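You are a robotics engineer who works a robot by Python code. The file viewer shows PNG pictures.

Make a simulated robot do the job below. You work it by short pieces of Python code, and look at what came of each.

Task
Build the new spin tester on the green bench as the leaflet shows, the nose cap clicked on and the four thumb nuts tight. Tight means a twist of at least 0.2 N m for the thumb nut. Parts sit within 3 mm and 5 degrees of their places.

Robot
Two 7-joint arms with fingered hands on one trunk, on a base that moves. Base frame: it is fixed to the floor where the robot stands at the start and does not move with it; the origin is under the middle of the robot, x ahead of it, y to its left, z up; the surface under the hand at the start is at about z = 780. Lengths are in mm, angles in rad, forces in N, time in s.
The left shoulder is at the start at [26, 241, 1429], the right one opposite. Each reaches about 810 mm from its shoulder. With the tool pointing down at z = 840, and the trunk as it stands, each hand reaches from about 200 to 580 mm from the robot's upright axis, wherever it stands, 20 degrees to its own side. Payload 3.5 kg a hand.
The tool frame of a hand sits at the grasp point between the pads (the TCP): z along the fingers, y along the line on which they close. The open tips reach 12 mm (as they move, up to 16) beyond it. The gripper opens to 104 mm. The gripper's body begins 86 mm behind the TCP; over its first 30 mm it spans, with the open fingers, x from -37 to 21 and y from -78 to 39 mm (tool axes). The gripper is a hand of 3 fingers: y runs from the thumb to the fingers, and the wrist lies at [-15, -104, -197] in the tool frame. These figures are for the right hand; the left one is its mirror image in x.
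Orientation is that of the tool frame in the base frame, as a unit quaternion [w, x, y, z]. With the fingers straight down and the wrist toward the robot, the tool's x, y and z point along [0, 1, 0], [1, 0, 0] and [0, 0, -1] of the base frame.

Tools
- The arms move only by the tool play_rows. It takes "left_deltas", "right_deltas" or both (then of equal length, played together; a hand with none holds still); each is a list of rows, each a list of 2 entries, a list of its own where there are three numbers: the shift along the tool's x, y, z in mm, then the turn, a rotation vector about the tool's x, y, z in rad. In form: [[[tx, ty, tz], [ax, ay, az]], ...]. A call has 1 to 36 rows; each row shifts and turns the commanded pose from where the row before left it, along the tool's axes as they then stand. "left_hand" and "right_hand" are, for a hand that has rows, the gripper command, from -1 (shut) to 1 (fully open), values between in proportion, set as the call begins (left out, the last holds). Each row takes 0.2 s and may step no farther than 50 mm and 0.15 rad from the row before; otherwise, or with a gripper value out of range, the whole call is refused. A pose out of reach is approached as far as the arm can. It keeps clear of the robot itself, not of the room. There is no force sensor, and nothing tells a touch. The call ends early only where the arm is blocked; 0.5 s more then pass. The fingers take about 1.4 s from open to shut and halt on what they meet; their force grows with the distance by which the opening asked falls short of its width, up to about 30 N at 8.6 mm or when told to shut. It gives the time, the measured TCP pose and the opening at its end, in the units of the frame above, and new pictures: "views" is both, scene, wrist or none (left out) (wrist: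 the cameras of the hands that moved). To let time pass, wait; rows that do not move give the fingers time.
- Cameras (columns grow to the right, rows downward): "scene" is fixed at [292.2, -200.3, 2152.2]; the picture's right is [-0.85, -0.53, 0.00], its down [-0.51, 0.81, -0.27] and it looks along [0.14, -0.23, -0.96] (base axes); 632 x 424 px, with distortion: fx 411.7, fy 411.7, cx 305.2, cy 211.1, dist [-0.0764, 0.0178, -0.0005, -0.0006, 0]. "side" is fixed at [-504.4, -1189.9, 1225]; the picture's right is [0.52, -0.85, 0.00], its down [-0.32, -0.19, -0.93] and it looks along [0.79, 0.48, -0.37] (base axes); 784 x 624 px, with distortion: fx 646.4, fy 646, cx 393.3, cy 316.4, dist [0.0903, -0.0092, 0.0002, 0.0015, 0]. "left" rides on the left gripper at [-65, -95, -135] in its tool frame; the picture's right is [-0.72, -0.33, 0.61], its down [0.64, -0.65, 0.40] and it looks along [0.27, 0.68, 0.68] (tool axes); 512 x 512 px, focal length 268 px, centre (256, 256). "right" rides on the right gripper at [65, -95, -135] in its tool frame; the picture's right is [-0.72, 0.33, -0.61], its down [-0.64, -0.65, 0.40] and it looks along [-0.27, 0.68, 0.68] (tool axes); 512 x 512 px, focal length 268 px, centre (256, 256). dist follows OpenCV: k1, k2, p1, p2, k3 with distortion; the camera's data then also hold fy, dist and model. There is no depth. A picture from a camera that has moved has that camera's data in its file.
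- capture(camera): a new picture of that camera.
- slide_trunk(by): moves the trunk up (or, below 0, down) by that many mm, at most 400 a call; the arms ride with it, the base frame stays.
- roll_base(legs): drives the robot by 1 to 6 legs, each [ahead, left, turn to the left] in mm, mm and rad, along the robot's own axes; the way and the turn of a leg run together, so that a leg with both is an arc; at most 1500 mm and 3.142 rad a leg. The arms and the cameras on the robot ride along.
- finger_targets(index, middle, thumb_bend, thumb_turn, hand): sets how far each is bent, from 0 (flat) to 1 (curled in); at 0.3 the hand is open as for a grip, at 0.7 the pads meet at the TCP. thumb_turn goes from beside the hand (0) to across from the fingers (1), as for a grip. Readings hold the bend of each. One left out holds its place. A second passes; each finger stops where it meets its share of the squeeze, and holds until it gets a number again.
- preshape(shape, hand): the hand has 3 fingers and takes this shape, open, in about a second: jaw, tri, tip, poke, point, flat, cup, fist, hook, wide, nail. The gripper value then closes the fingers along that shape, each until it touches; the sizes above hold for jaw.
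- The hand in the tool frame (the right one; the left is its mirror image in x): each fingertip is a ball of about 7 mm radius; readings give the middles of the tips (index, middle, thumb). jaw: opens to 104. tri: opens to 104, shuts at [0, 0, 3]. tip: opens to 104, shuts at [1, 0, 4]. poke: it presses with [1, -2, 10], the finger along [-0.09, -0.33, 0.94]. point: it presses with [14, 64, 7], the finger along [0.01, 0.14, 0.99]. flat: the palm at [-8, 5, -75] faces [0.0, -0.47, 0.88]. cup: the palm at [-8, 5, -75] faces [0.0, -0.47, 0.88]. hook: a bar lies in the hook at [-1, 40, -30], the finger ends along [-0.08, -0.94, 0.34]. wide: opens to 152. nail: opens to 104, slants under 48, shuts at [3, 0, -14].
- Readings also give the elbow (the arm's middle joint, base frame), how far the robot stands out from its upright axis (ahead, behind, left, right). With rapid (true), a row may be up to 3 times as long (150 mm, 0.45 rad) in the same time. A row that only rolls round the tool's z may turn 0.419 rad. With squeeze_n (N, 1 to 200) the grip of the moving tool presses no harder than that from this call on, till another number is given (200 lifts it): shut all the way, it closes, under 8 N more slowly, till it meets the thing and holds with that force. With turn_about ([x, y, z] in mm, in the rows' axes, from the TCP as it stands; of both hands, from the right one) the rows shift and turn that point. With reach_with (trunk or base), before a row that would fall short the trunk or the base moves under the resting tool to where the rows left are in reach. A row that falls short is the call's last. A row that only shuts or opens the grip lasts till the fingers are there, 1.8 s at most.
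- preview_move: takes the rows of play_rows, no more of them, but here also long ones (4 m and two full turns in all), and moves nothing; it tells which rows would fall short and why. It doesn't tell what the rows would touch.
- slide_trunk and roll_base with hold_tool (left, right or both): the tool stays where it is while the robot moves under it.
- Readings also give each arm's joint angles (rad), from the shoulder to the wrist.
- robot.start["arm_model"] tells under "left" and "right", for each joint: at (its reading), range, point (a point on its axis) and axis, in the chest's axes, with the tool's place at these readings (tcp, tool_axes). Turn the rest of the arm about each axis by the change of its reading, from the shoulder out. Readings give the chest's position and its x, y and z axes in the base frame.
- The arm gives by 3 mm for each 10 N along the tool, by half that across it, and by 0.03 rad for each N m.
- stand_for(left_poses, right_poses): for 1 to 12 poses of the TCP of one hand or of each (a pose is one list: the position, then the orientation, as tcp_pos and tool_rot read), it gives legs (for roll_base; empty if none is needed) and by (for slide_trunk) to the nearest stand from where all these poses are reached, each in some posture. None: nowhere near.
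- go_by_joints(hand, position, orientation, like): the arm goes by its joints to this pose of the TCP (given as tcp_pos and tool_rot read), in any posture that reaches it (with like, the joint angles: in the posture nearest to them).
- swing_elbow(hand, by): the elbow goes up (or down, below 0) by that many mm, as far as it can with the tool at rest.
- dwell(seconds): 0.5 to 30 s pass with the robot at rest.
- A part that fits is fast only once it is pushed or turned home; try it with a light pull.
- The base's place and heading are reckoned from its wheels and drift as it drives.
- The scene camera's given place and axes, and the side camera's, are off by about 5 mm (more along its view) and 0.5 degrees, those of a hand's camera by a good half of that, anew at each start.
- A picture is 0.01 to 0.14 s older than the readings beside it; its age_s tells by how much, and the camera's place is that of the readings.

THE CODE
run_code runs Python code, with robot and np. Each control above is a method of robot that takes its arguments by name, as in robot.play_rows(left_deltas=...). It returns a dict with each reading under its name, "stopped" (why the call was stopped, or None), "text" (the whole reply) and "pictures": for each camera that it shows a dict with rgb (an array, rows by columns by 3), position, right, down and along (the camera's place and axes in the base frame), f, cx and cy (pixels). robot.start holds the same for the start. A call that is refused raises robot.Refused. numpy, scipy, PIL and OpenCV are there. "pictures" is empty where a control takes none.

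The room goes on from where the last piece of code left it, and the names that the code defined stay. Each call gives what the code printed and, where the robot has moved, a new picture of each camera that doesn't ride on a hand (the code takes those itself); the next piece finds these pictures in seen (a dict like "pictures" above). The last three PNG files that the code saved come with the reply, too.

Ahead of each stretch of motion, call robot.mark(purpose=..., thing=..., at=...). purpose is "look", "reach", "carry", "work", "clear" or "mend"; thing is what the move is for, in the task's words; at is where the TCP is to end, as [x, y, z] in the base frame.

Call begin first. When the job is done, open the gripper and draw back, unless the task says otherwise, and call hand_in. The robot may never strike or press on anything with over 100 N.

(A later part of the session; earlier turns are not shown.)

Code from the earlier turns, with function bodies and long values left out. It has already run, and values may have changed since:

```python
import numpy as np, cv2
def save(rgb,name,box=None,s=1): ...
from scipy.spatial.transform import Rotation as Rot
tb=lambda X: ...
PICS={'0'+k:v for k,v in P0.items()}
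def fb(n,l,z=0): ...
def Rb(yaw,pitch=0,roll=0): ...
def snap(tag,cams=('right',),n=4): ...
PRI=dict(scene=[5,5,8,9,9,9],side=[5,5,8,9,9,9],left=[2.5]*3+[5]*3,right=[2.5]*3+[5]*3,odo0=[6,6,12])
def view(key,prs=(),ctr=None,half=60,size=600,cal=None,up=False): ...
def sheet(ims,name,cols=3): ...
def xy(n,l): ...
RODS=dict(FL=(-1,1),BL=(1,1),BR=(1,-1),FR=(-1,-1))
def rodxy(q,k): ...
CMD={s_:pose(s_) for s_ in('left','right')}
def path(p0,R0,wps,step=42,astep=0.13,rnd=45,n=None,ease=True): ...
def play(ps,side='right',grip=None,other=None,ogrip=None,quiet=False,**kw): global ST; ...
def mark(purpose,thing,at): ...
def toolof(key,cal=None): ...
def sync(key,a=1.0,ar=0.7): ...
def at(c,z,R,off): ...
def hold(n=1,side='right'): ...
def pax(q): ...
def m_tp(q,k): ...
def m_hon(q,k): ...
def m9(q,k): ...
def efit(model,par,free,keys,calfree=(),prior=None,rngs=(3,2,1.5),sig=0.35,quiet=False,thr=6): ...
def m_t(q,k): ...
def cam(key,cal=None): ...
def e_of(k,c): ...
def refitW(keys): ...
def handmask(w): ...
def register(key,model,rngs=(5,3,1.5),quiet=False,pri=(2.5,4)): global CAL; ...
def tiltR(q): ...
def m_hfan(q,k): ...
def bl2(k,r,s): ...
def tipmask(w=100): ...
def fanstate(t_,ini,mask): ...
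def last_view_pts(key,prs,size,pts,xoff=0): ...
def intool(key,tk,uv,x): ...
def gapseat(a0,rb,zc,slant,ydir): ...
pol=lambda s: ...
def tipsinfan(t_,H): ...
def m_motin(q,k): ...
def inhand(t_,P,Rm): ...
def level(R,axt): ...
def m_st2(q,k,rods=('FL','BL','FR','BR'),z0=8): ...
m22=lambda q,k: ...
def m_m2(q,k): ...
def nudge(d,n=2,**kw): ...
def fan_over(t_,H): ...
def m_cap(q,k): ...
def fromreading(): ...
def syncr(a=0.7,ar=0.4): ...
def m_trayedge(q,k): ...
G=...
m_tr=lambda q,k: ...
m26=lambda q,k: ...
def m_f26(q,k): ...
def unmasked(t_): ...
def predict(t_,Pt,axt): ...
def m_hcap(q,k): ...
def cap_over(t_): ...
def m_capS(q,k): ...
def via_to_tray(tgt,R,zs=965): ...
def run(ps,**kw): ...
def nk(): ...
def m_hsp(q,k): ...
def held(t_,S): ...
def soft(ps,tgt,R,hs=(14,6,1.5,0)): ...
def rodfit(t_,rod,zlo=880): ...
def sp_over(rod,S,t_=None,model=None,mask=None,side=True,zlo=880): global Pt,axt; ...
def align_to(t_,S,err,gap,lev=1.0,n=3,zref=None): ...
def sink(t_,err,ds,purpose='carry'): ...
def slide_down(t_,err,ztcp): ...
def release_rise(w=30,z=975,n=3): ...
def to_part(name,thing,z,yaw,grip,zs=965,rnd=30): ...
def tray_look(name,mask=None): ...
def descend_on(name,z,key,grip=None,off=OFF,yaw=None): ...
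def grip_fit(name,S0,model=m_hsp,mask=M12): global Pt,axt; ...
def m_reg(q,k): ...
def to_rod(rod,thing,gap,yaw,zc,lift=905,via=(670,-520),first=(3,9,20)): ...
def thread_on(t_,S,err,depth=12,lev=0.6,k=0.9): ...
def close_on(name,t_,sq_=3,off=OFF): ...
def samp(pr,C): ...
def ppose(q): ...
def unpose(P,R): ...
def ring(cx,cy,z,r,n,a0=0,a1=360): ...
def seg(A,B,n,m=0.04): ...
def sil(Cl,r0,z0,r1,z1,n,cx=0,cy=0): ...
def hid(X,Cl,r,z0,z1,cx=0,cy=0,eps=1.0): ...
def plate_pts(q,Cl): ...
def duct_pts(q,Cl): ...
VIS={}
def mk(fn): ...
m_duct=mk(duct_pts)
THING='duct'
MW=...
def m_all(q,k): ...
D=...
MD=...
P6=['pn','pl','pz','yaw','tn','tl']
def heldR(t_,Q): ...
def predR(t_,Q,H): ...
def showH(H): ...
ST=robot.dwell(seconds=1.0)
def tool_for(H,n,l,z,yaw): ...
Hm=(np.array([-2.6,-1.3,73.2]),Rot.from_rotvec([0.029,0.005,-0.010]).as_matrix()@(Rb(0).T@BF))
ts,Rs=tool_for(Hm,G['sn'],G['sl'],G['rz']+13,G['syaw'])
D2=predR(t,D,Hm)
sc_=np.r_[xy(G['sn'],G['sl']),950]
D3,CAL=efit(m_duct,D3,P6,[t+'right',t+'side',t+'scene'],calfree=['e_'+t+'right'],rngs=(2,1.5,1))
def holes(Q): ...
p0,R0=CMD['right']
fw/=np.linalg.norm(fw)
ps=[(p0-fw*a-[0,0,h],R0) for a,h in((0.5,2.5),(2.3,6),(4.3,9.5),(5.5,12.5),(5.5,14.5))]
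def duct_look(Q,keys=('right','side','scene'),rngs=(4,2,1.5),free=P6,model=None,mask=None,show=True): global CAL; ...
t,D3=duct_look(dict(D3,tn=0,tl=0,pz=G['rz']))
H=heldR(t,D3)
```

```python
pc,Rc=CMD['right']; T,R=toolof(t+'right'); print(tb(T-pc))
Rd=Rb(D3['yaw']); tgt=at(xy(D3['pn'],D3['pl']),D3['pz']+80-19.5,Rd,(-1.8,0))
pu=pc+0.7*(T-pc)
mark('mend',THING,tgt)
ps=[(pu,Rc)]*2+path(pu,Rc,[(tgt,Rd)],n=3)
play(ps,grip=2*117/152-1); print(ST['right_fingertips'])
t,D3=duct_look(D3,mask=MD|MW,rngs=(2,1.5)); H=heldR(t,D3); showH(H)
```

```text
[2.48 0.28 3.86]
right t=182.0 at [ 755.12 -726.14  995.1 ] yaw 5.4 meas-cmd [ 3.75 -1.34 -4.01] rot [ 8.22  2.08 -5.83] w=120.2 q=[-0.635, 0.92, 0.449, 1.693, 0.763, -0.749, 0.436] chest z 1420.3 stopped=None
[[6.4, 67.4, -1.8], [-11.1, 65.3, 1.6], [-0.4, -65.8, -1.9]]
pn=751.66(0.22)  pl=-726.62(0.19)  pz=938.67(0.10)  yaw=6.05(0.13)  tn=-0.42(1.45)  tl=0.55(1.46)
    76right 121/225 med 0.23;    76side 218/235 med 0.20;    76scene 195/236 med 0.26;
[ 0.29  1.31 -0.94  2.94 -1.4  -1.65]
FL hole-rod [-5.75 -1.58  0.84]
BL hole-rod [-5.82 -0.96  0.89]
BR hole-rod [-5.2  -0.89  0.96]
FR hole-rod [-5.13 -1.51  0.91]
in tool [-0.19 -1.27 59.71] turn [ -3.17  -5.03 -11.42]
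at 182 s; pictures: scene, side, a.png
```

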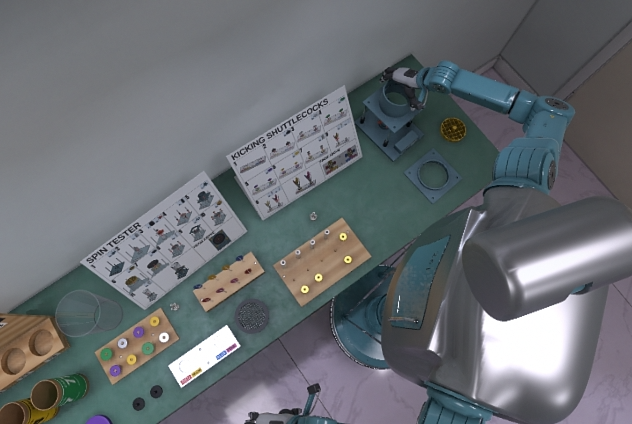

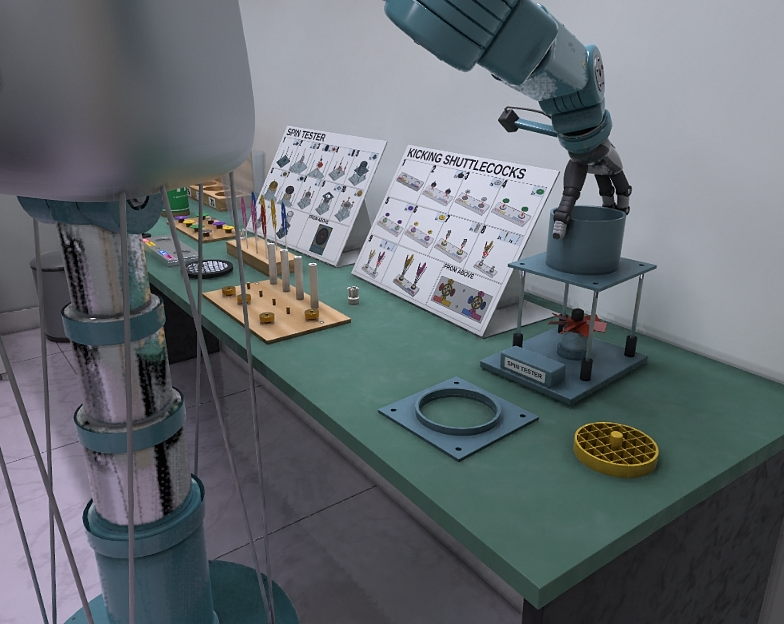

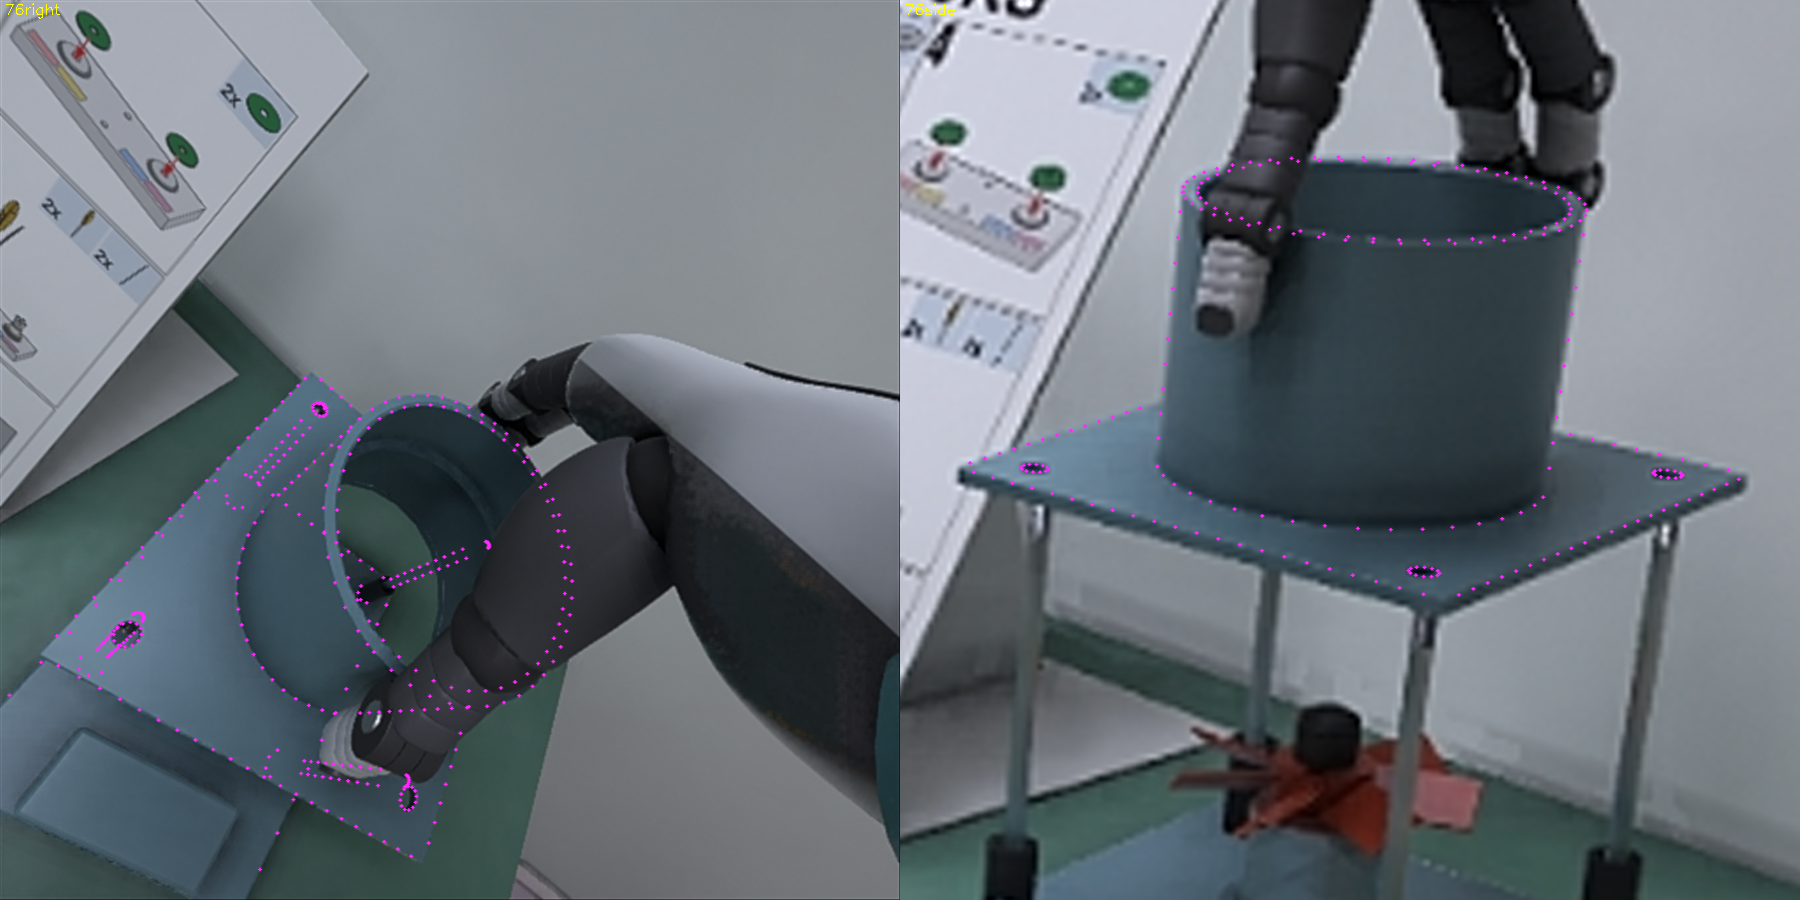

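```python
sync(t+'right',1,1)
play(hold(1),grip=-1,squeeze_n=7); print(ST['right_fingertips'])
```

```text
right t=183.0 at [ 754.76 -726.08  995.2 ] yaw 5.4 meas-cmd [ 1.67  0.49 -3.17] rot [ 4.09 -1.17 -0.15] w=108.0 q=[-0.637, 0.92, 0.45, 1.695, 0.763, -0.75, 0.438] chest z 1420.3 stopped=None
[[6.6, 61.0, 2.2], [-10.6, 53.9, 3.7], [1.0, -64.8, -1.1]]
at 183 s; pictures: scene, side
```

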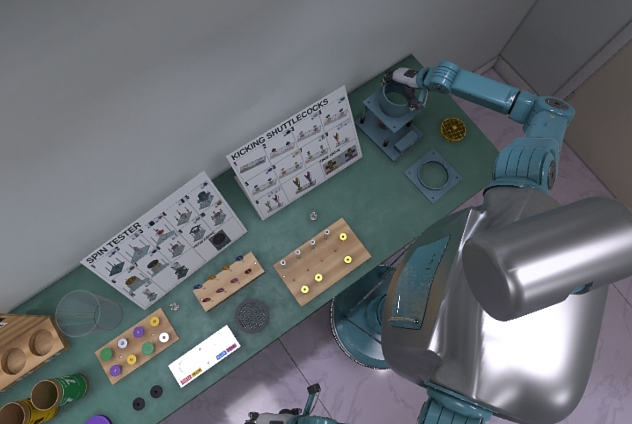

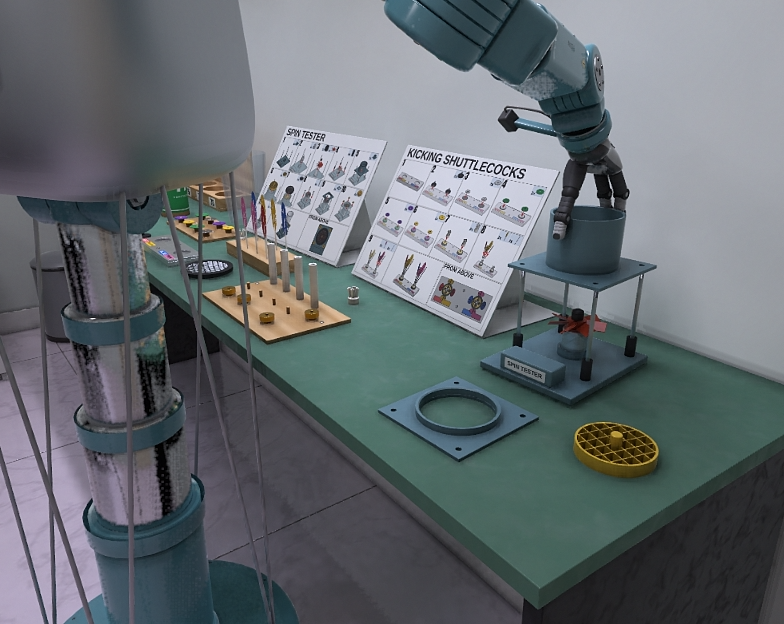

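```python
t,D3=duct_look(D3,rngs=(2,1.5)); H=heldR(t,D3); showH(H)
p=cam(t+'right'); P,Rp=ppose(D3)
ims=[view(t+'right',[('c',*rodxy(G,k),G['rz'],2.0,'all',16)],ctr=P+Rp@np.array([a*60,b*60,2]),half=16,size=450) for k,(a,b) in RODS.items() if k!='BR']
sheet(ims,'b.png')
```

```text
pn=751.72(0.21)  pl=-726.63(0.18)  pz=938.62(0.10)  yaw=5.83(0.12)  tn=-0.08(1.42)  tl=1.23(1.42)
    77right 150/225 med 0.34;    77side 224/235 med 0.21;    77scene 193/236 med 0.24;
[ 0.12  1.47 -0.88  1.43 -1.51 -0.95]
FL hole-rod [-5.49 -1.34  0.78]
BL hole-rod [-5.51 -1.16  0.78]
BR hole-rod [-5.34 -1.14  0.92]
FR hole-rod [-5.32 -1.32  0.93]
in tool [-0.33 -1.   59.65] turn [-2.72 -5.58 -6.92]
at 183 s; pictures: a.png, b.png
```

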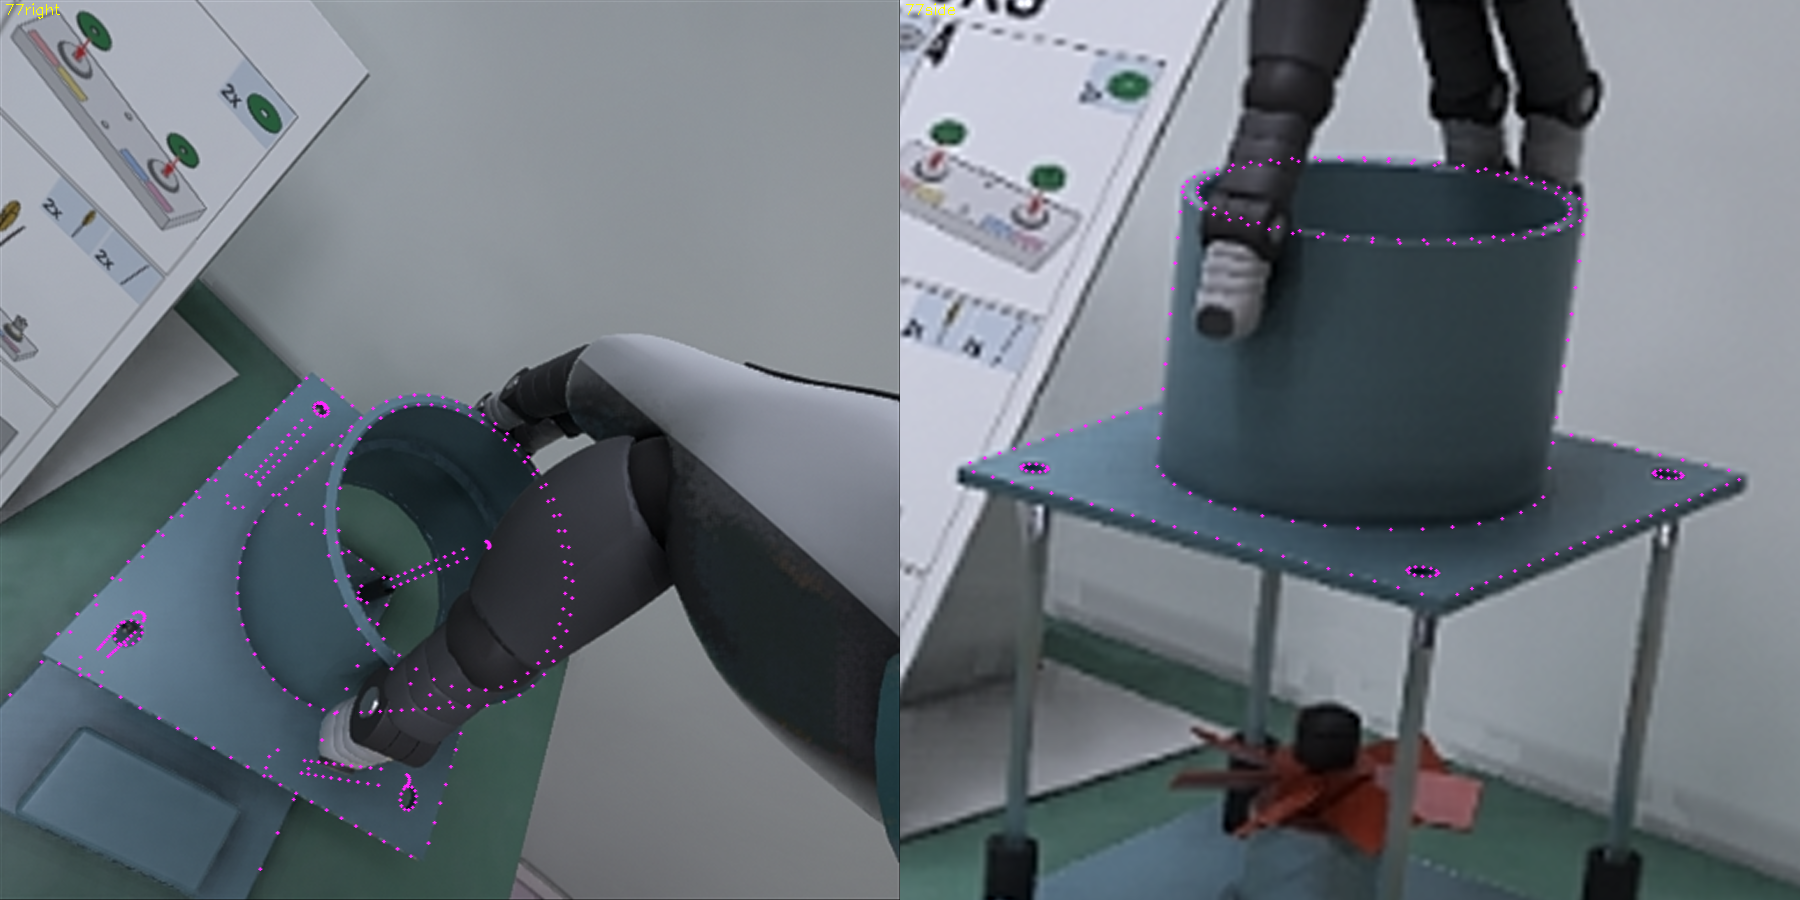

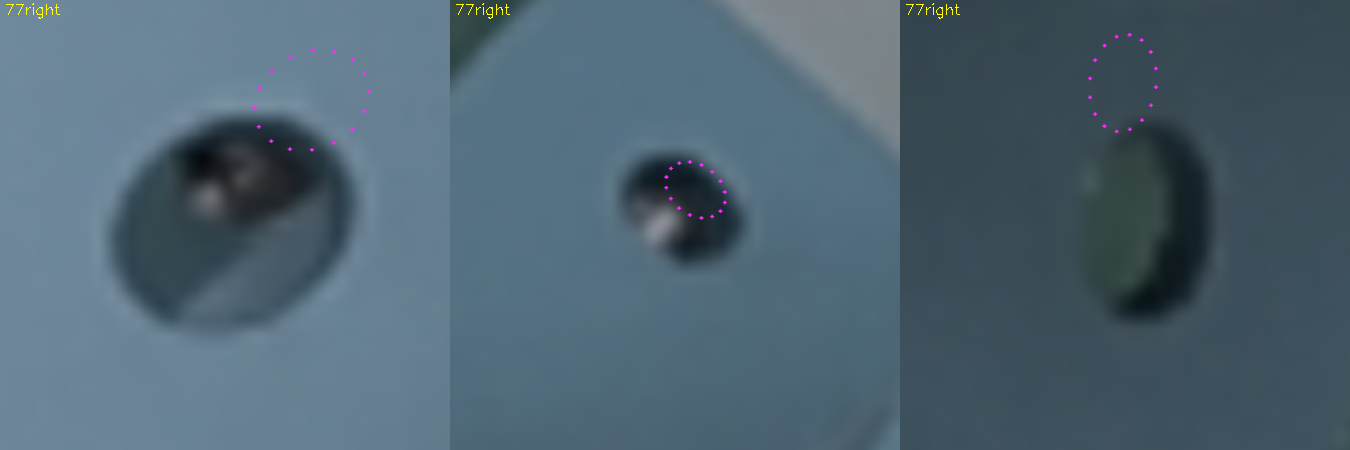

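```python
sync(t+'right',1,1); p0,R0=CMD['right']; e=fb(G['sn']-D3['pn'],G['sl']-D3['pl'])*0.9
ps=[(p0+e*f+[0,0,h],R0) for f,h in((0,2.5),(0.2,4.5),(0.7,4.5),(1,4.5))]
mark('carry',THING,ps[-1][0]); play(ps); print(ST['right_fingertips'])
def hole_views(t,Q,name='b.png'):
    P,Rp=ppose(Q); sheet([view(t+'right',[('c',*rodxy(G,k),G['rz'],2.0,'all',16)],ctr=P+Rp@np.array([a*60,b*60,2]),half=16,size=450) for k,(a,b) in RODS.items() if k!='BR'],name)
t,D3=duct_look(dict(D3,pn=G['sn']-1,pl=G['sl'],pz=D3['pz']+3)); H=heldR(t,D3); showH(H); hole_views(t,D3)
```

```text
right t=184.1 at [ 760.51 -725.3   996.9 ] yaw 5.3 meas-cmd [ 2.75  0.03 -5.87] rot [ 4.18 -1.11 -2.51] w=100.1 q=[-0.618, 0.932, 0.44, 1.686, 0.768, -0.757, 0.44] chest z 1420.3 stopped=None
[[5.3, 57.0, 1.7], [-10.8, 52.6, 2.8], [0.7, -59.3, 1.0]]
pn=757.77(0.21)  pl=-725.72(0.18)  pz=937.30(0.10)  yaw=6.29(0.12)  tn=-5.31(1.39)  tl=3.79(1.41)
    78right 148/225 med 0.31;    78side 227/235 med 0.17;    78scene 196/237 med 0.25;
[ 0.99  0.27 -0.3  -0.24 -2.11 -1.46]
FL hole-rod [ 0.13 -0.96 -1.02]
BL hole-rod [ 0.    0.17 -0.44]
BR hole-rod [1.13 0.3  0.08]
FR hole-rod [ 1.25 -0.83 -0.5 ]
in tool [-1.13 -0.49 63.64] turn [ -8.24  -9.99 -16.94]
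at 184 s; pictures: scene, side, a.png, b.png
```

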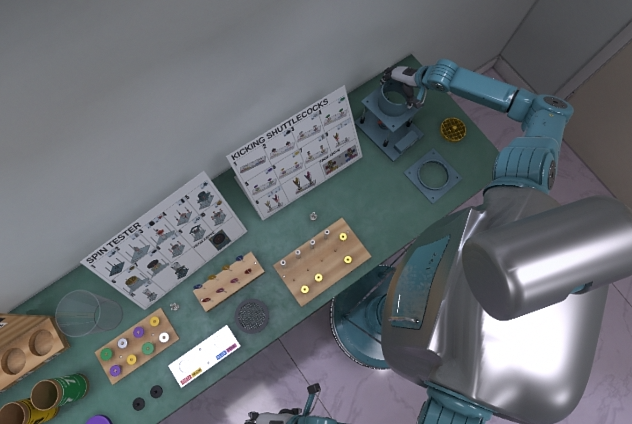

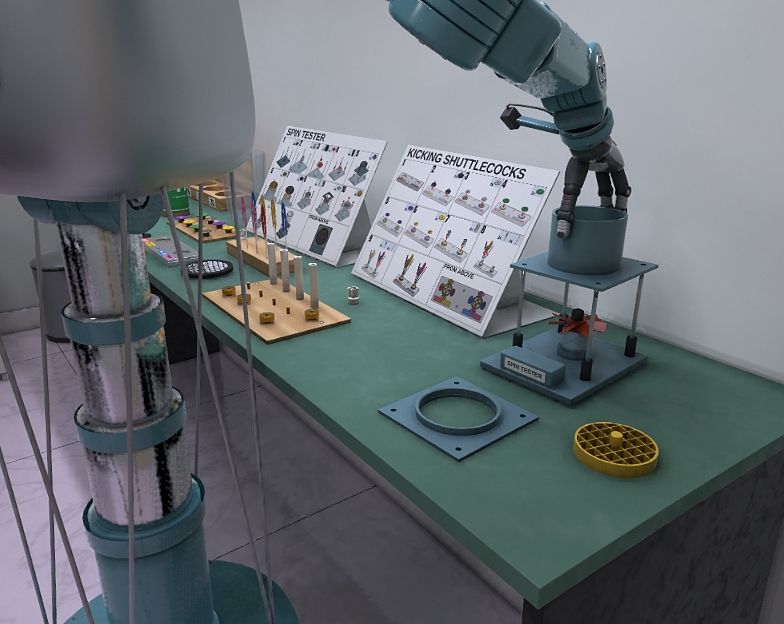

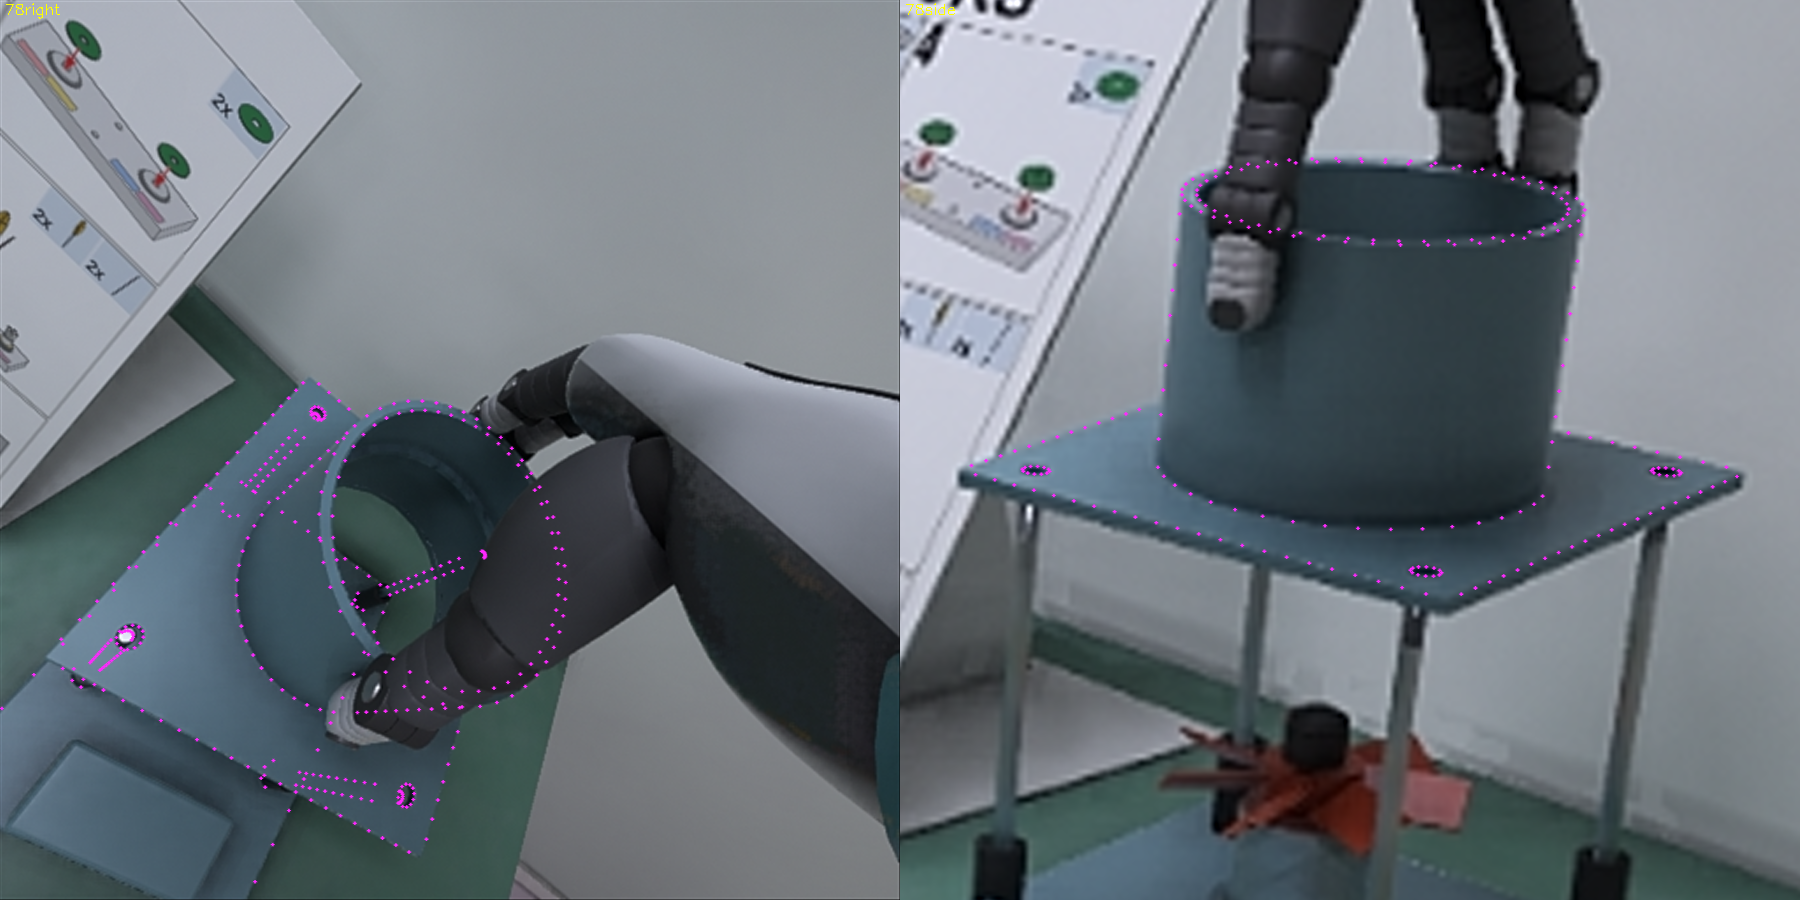

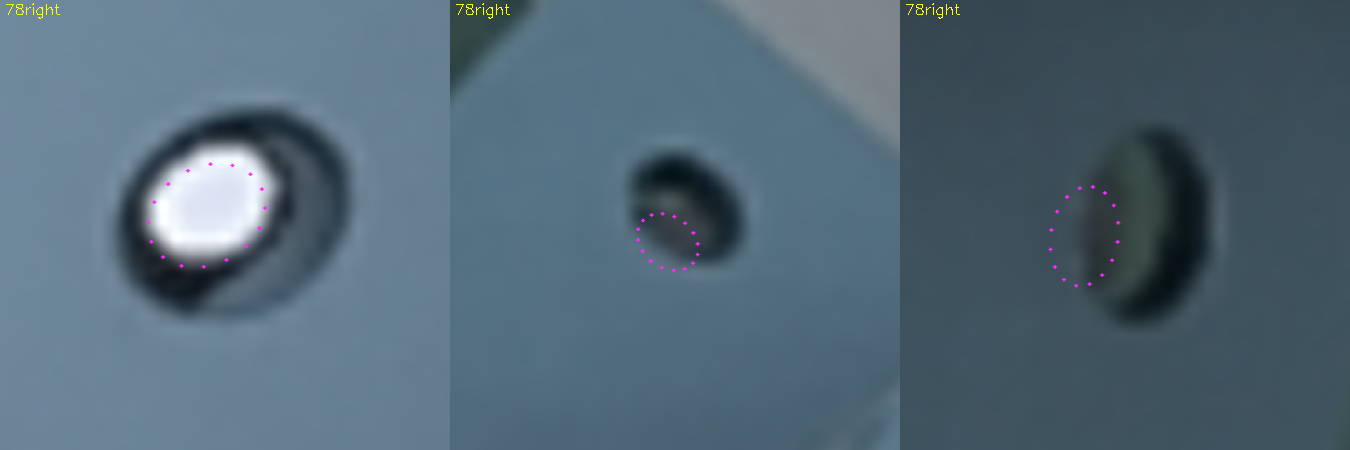

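```python
sync(t+'right',1,1); p0,R0=CMD['right']
e=fb(-0.5,0.3); R1=Rot.from_euler('z',-0.45,degrees=True).as_matrix()@R0
ps=[(p0+e-[0,0,h],R1) for h in(1,4,9,14)]
mark('carry',THING,ps[-1][0]); play(ps,squeeze_n=10); print(ST['right_fingertips'])
t,D3=duct_look(dict(D3,pn=G['sn'],pl=G['sl'],yaw=G['syaw'],pz=D3['pz']-14.5),rngs=(5,3,2)); H=heldR(t,D3); showH(H)
```

```text
right t=185.4 at [ 759.94 -723.15  985.4 ] yaw 5.3 meas-cmd [ 2.04  1.43 -1.54] rot [-1.54 -1.49  7.35] w=95.9 q=[-0.583, 0.92, 0.396, 1.651, 0.75, -0.735, 0.436] chest z 1420.3 stopped=None
[[6.0, 57.5, 1.5], [-10.8, 52.6, 2.8], [0.7, -59.3, 1.0]]
pn=758.21(0.23)  pl=-724.47(0.19)  pz=923.02(0.11)  yaw=5.81(0.13)  tn=-1.71(1.56)  tl=0.47(1.55)
    79right 147/225 med 0.31;    79side 225/235 med 0.25;    79scene 190/237 med 0.30;
[-0.75  1.4  -0.27  1.32 -0.69 -0.22]
FL hole-rod [  1.02   0.85 -14.89]
BL hole-rod [  1.     0.97 -14.69]
BR hole-rod [  1.13   0.99 -14.61]
FR hole-rod [  1.14   0.86 -14.81]
in tool [-0.74 -0.38 64.97] turn [-5.9  -5.13 -9.64]
at 185 s; pictures: scene, side, a.png
```

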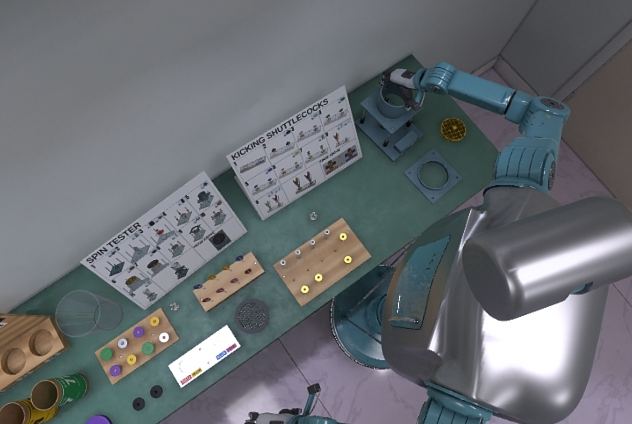

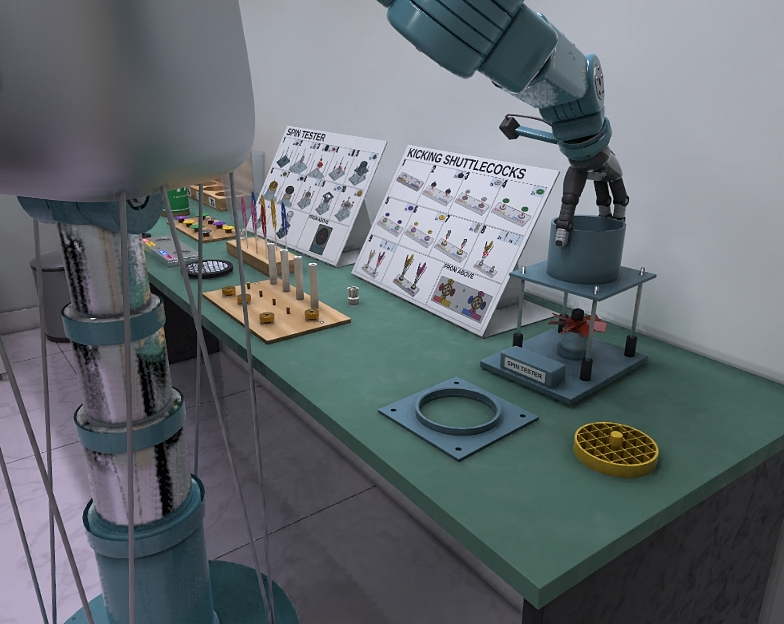

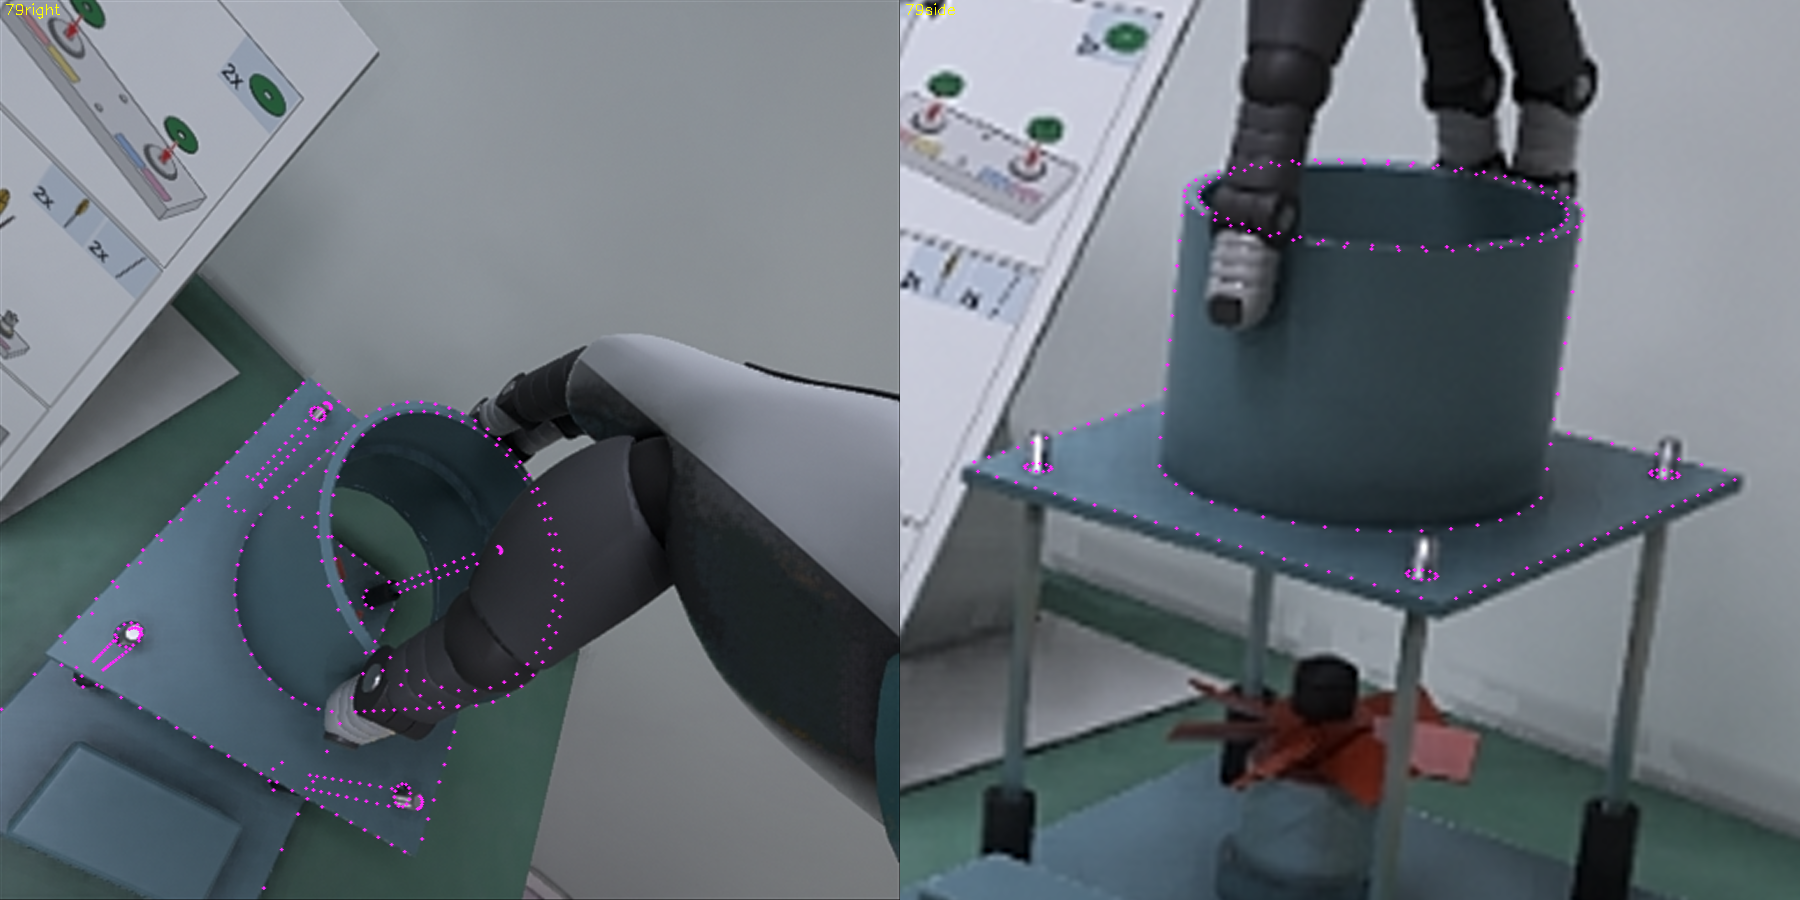

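```python
sync(t+'right',1,1); p0,R0=CMD['right']; e=fb(-0.9,-0.8); dz=D3['pz']-827.3
ps=[(p0+e*min(1,(i+1)/3)-[0,0,h],R0) for i,h in enumerate((6,18,34,50,62,72,81,88,dz-3,dz-1,dz))]
mark('carry',THING,ps[-1][0]); run(ps); print(ST['right_fingertips'])
t,D3=duct_look(dict(D3,pn=G['sn'],pl=G['sl'],yaw=G['syaw'],pz=827.5),rngs=(4,3,2)); H=heldR(t,D3); showH(H)
```

```text
clock: 186.9
left_tcp_pos: [246.5, 14.6, 1028.7]
left_tool_rot: [0.001, 0.428, 0.904, 0.002]
left_width: 103.4
left_shape: jaw
left_bend: [0.3, 0.3, 0.3, 0.97]
left_fingertips: [[-6.4, 58.4, 3.7], [12.2, 59.5, 3.3], [-0.6, -58.6, 1.9]]
left_joint angles: [-0.382, 0.204, 0.4, 2.313, 0.143, -1.365, 0.337]
left_elbow: [-93.0, -135.2, 1139.9]
right_tcp_pos: [430.3, -962.3, 960.4]
right_tool_rot: [0.004, 0.806, 0.591, 0.012]
right_width: 105.7
right_shape: wide
right_bend: [0.3, 0.34, 0.38, 0.96]
right_fingertips: [[6.1, 59.8, 2.5], [-11.7, 54.2, 3.9], [1.8, -58.3, 1.1]]
right_joint angles: [-0.52, 0.885, 0.326, 1.578, 0.719, -0.663, 0.419]
right_elbow: [57.3, -913.5, 1247.1]
right joints allow a turn about the tool's z of: [2.793, -0.175]
trunk travel left (down, up): [-514.0, 240.0]
robot x, y, heading: [22.5, -429.8, 0.163]
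stands out: [382.0, 240.0, 457.0, 644.0]
chest position: [28.2, -430.5, 1419.8]
chest axes: [[0.9858, 0.1669, -0.0204], [-0.1669, 0.986, 0.0012], [0.0203, 0.0022, 0.9998]]
stopped in row 5 (right hand): the arm was blocked; the commanded pose is now the measured one
right t=186.9 at [ 768.33 -721.7   960.4 ] yaw 5.2 meas-cmd [10.4   3.06 68.13] rot [ 12.38 -23.89  -1.07] w=105.7 q=[-0.52, 0.885, 0.326, 1.578, 0.719, -0.663, 0.419] chest z 1419.8 stopped=stopped in row 5 (right hand): the arm was blocked; the commanded pose is now the measured one
[[6.1, 59.8, 2.5], [-11.7, 54.2, 3.9], [1.8, -58.3, 1.1]]
pn=754.55(0.38)  pl=-727.75(0.31)  pz=826.71(0.23)  yaw=4.79(0.21)  tn=-18.46(3.05)  tl=5.45(3.12)
    80right 17/226 med 0.44;    80side 116/235 med 0.55;    80scene 96/241 med 0.50;
[ 0.22 -0.28 -0.01 -0.31 -0.48  0.62]
FL hole-rod [  -1.66   -1.28 -112.55]
BL hole-rod [  -1.5    -3.27 -110.41]
BR hole-rod [  -3.51   -3.45 -109.57]
FR hole-rod [  -3.67   -1.46 -111.72]
in tool [ -6.89 -15.41 137.93] turn [  1.68 -19.53  10.27]
at 187 s; pictures: scene, side, a.png
```

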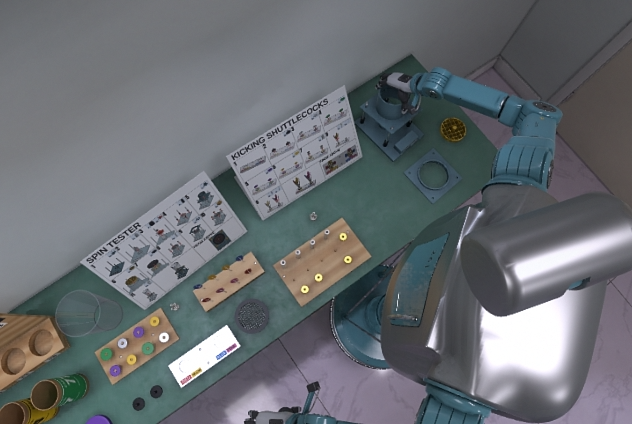

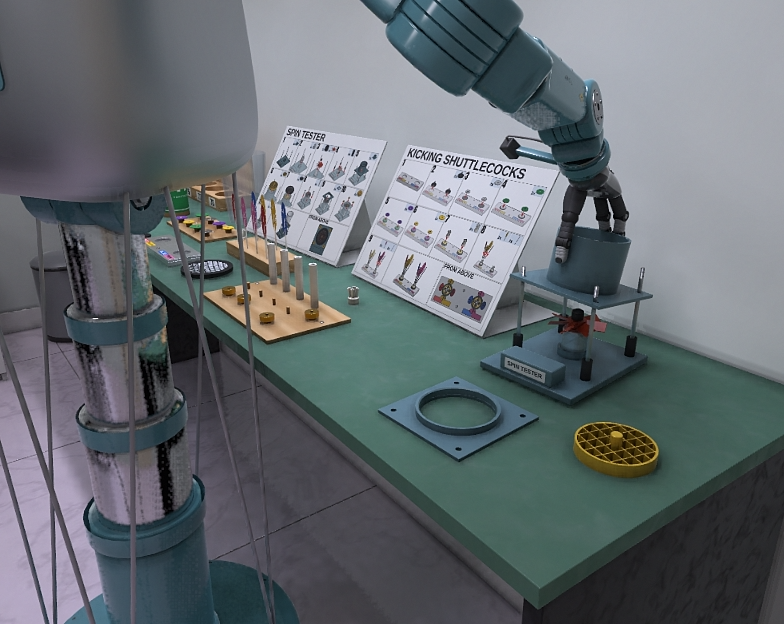

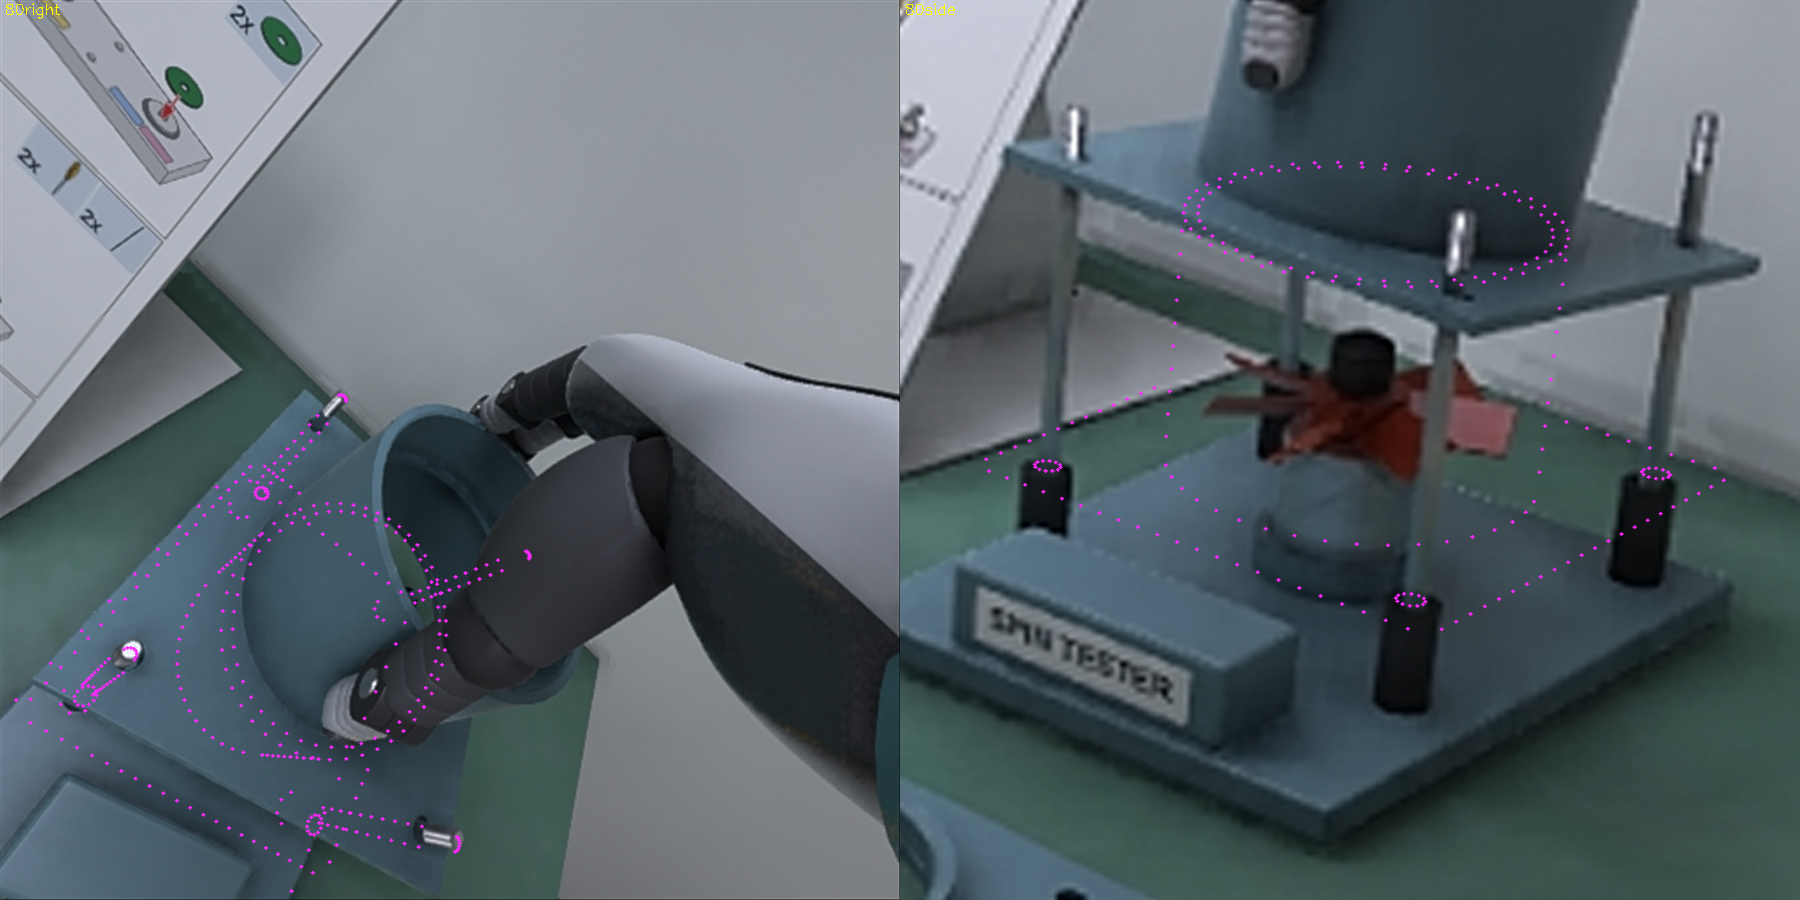

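```python
CMD['right']=fromreading()
D4=dict(D,pn=758,pl=-725,pz=908,yaw=5.8,tn=110,tl=-55); VIS.clear()
D4,_=efit(m_duct,D4,P6,[t+'side'],rngs=(6,4,2),prior=dict(pn=(758,1),pl=(-725,1)))
CAL['e_'+t+'right']=np.zeros(6); VIS.clear()
D4,_=efit(m_duct,D4,P6,[t+'side',t+'right'],rngs=(5,3,2))
D4,CAL=efit(m_duct,D4,P6,[t+'side',t+'right',t+'scene'],calfree=['e_'+t+'right'],rngs=(2,1.5,1)); holes(D4)
H=heldR(t,D4); showH(H); print(CAL['e_'+t+'right'],tb(toolof(t+'right')[0]))
def m_side(q,k): return m_st2(q,k,z0=38)
for kk in ('67',t):
    q,_=efit(lambda q,k:[('s',*rodxy(q,r),q['rr'],835,895) for r in ('FL','FR','BR')]+m_st2(q,k)[-3:],G,['sn','sl','syaw'],[kk+'side'],rngs=(2,1.5))
sheet([view(t+'right',m_duct(D4,t+'right')+m_reg(G,t+'right'),ctr=(256,256),half=256,size=900),view(t+'side',m_duct(D4,t+'side'),ctr=sc_-[0,0,30],half=85,size=900)],'a.png')
sheet([view(kk+'side',[],ctr=np.r_[rodxy(G,r),G['rz']-14],half=18,size=450) for kk in('67',t) for r in RODS],'b.png',4)
sheet([view(kk+'right',[],ctr=np.r_[rodxy(G,r),G['rz']-10],half=22,size=450) for kk,r in(('59','FL'),('64','FR'),('45','BL'),('67','FR'),(t,'FL'),(t,'FR'),(t,'BL'),('79','FL'))],'c.png',4)
```

```text
pn=757.97(0.72)  pl=-724.94(0.52)  pz=906.62(0.28)  yaw=5.98(0.31)  tn=137.84(2.07)  tl=-50.60(1.98)
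    80side 234/235 med 0.29;
pn=758.50(0.08)  pl=-724.98(0.07)  pz=907.00(0.09)  yaw=6.08(0.07)  tn=136.73(1.38)  tl=-56.94(1.13)
    80side 233/235 med 0.44;    80right 145/227 med 0.38;
pn=757.26(0.24)  pl=-725.43(0.20)  pz=907.00(0.12)  yaw=6.01(0.13)  tn=136.74(1.52)  tl=-53.48(1.50)
    80side 222/235 med 0.25;    80right 143/227 med 0.25;    80scene 192/235 med 0.30;
FL hole-rod [  0.69  -0.66 -18.97]
BL hole-rod [ -0.43   0.3  -34.52]
BR hole-rod [ -0.44   0.58 -42.57]
FR hole-rod [  0.68  -0.38 -27.02]
in tool [-3.54 -9.42 56.46] turn [148.53  55.72 -10.32]
[-0.87  0.91  0.06  1.96 -0.33  1.46] [ 765.38 -721.74  963.66]
sn=756.74(0.45)  sl=-725.66(0.29)  syaw=5.76(0.13)
    67side 91/96 med 0.12;
sn=756.24(0.45)  sl=-726.01(0.30)  syaw=5.70(0.14)
    80side 89/96 med 0.17;
at 187 s; pictures: a.png, b.png, c.png
```

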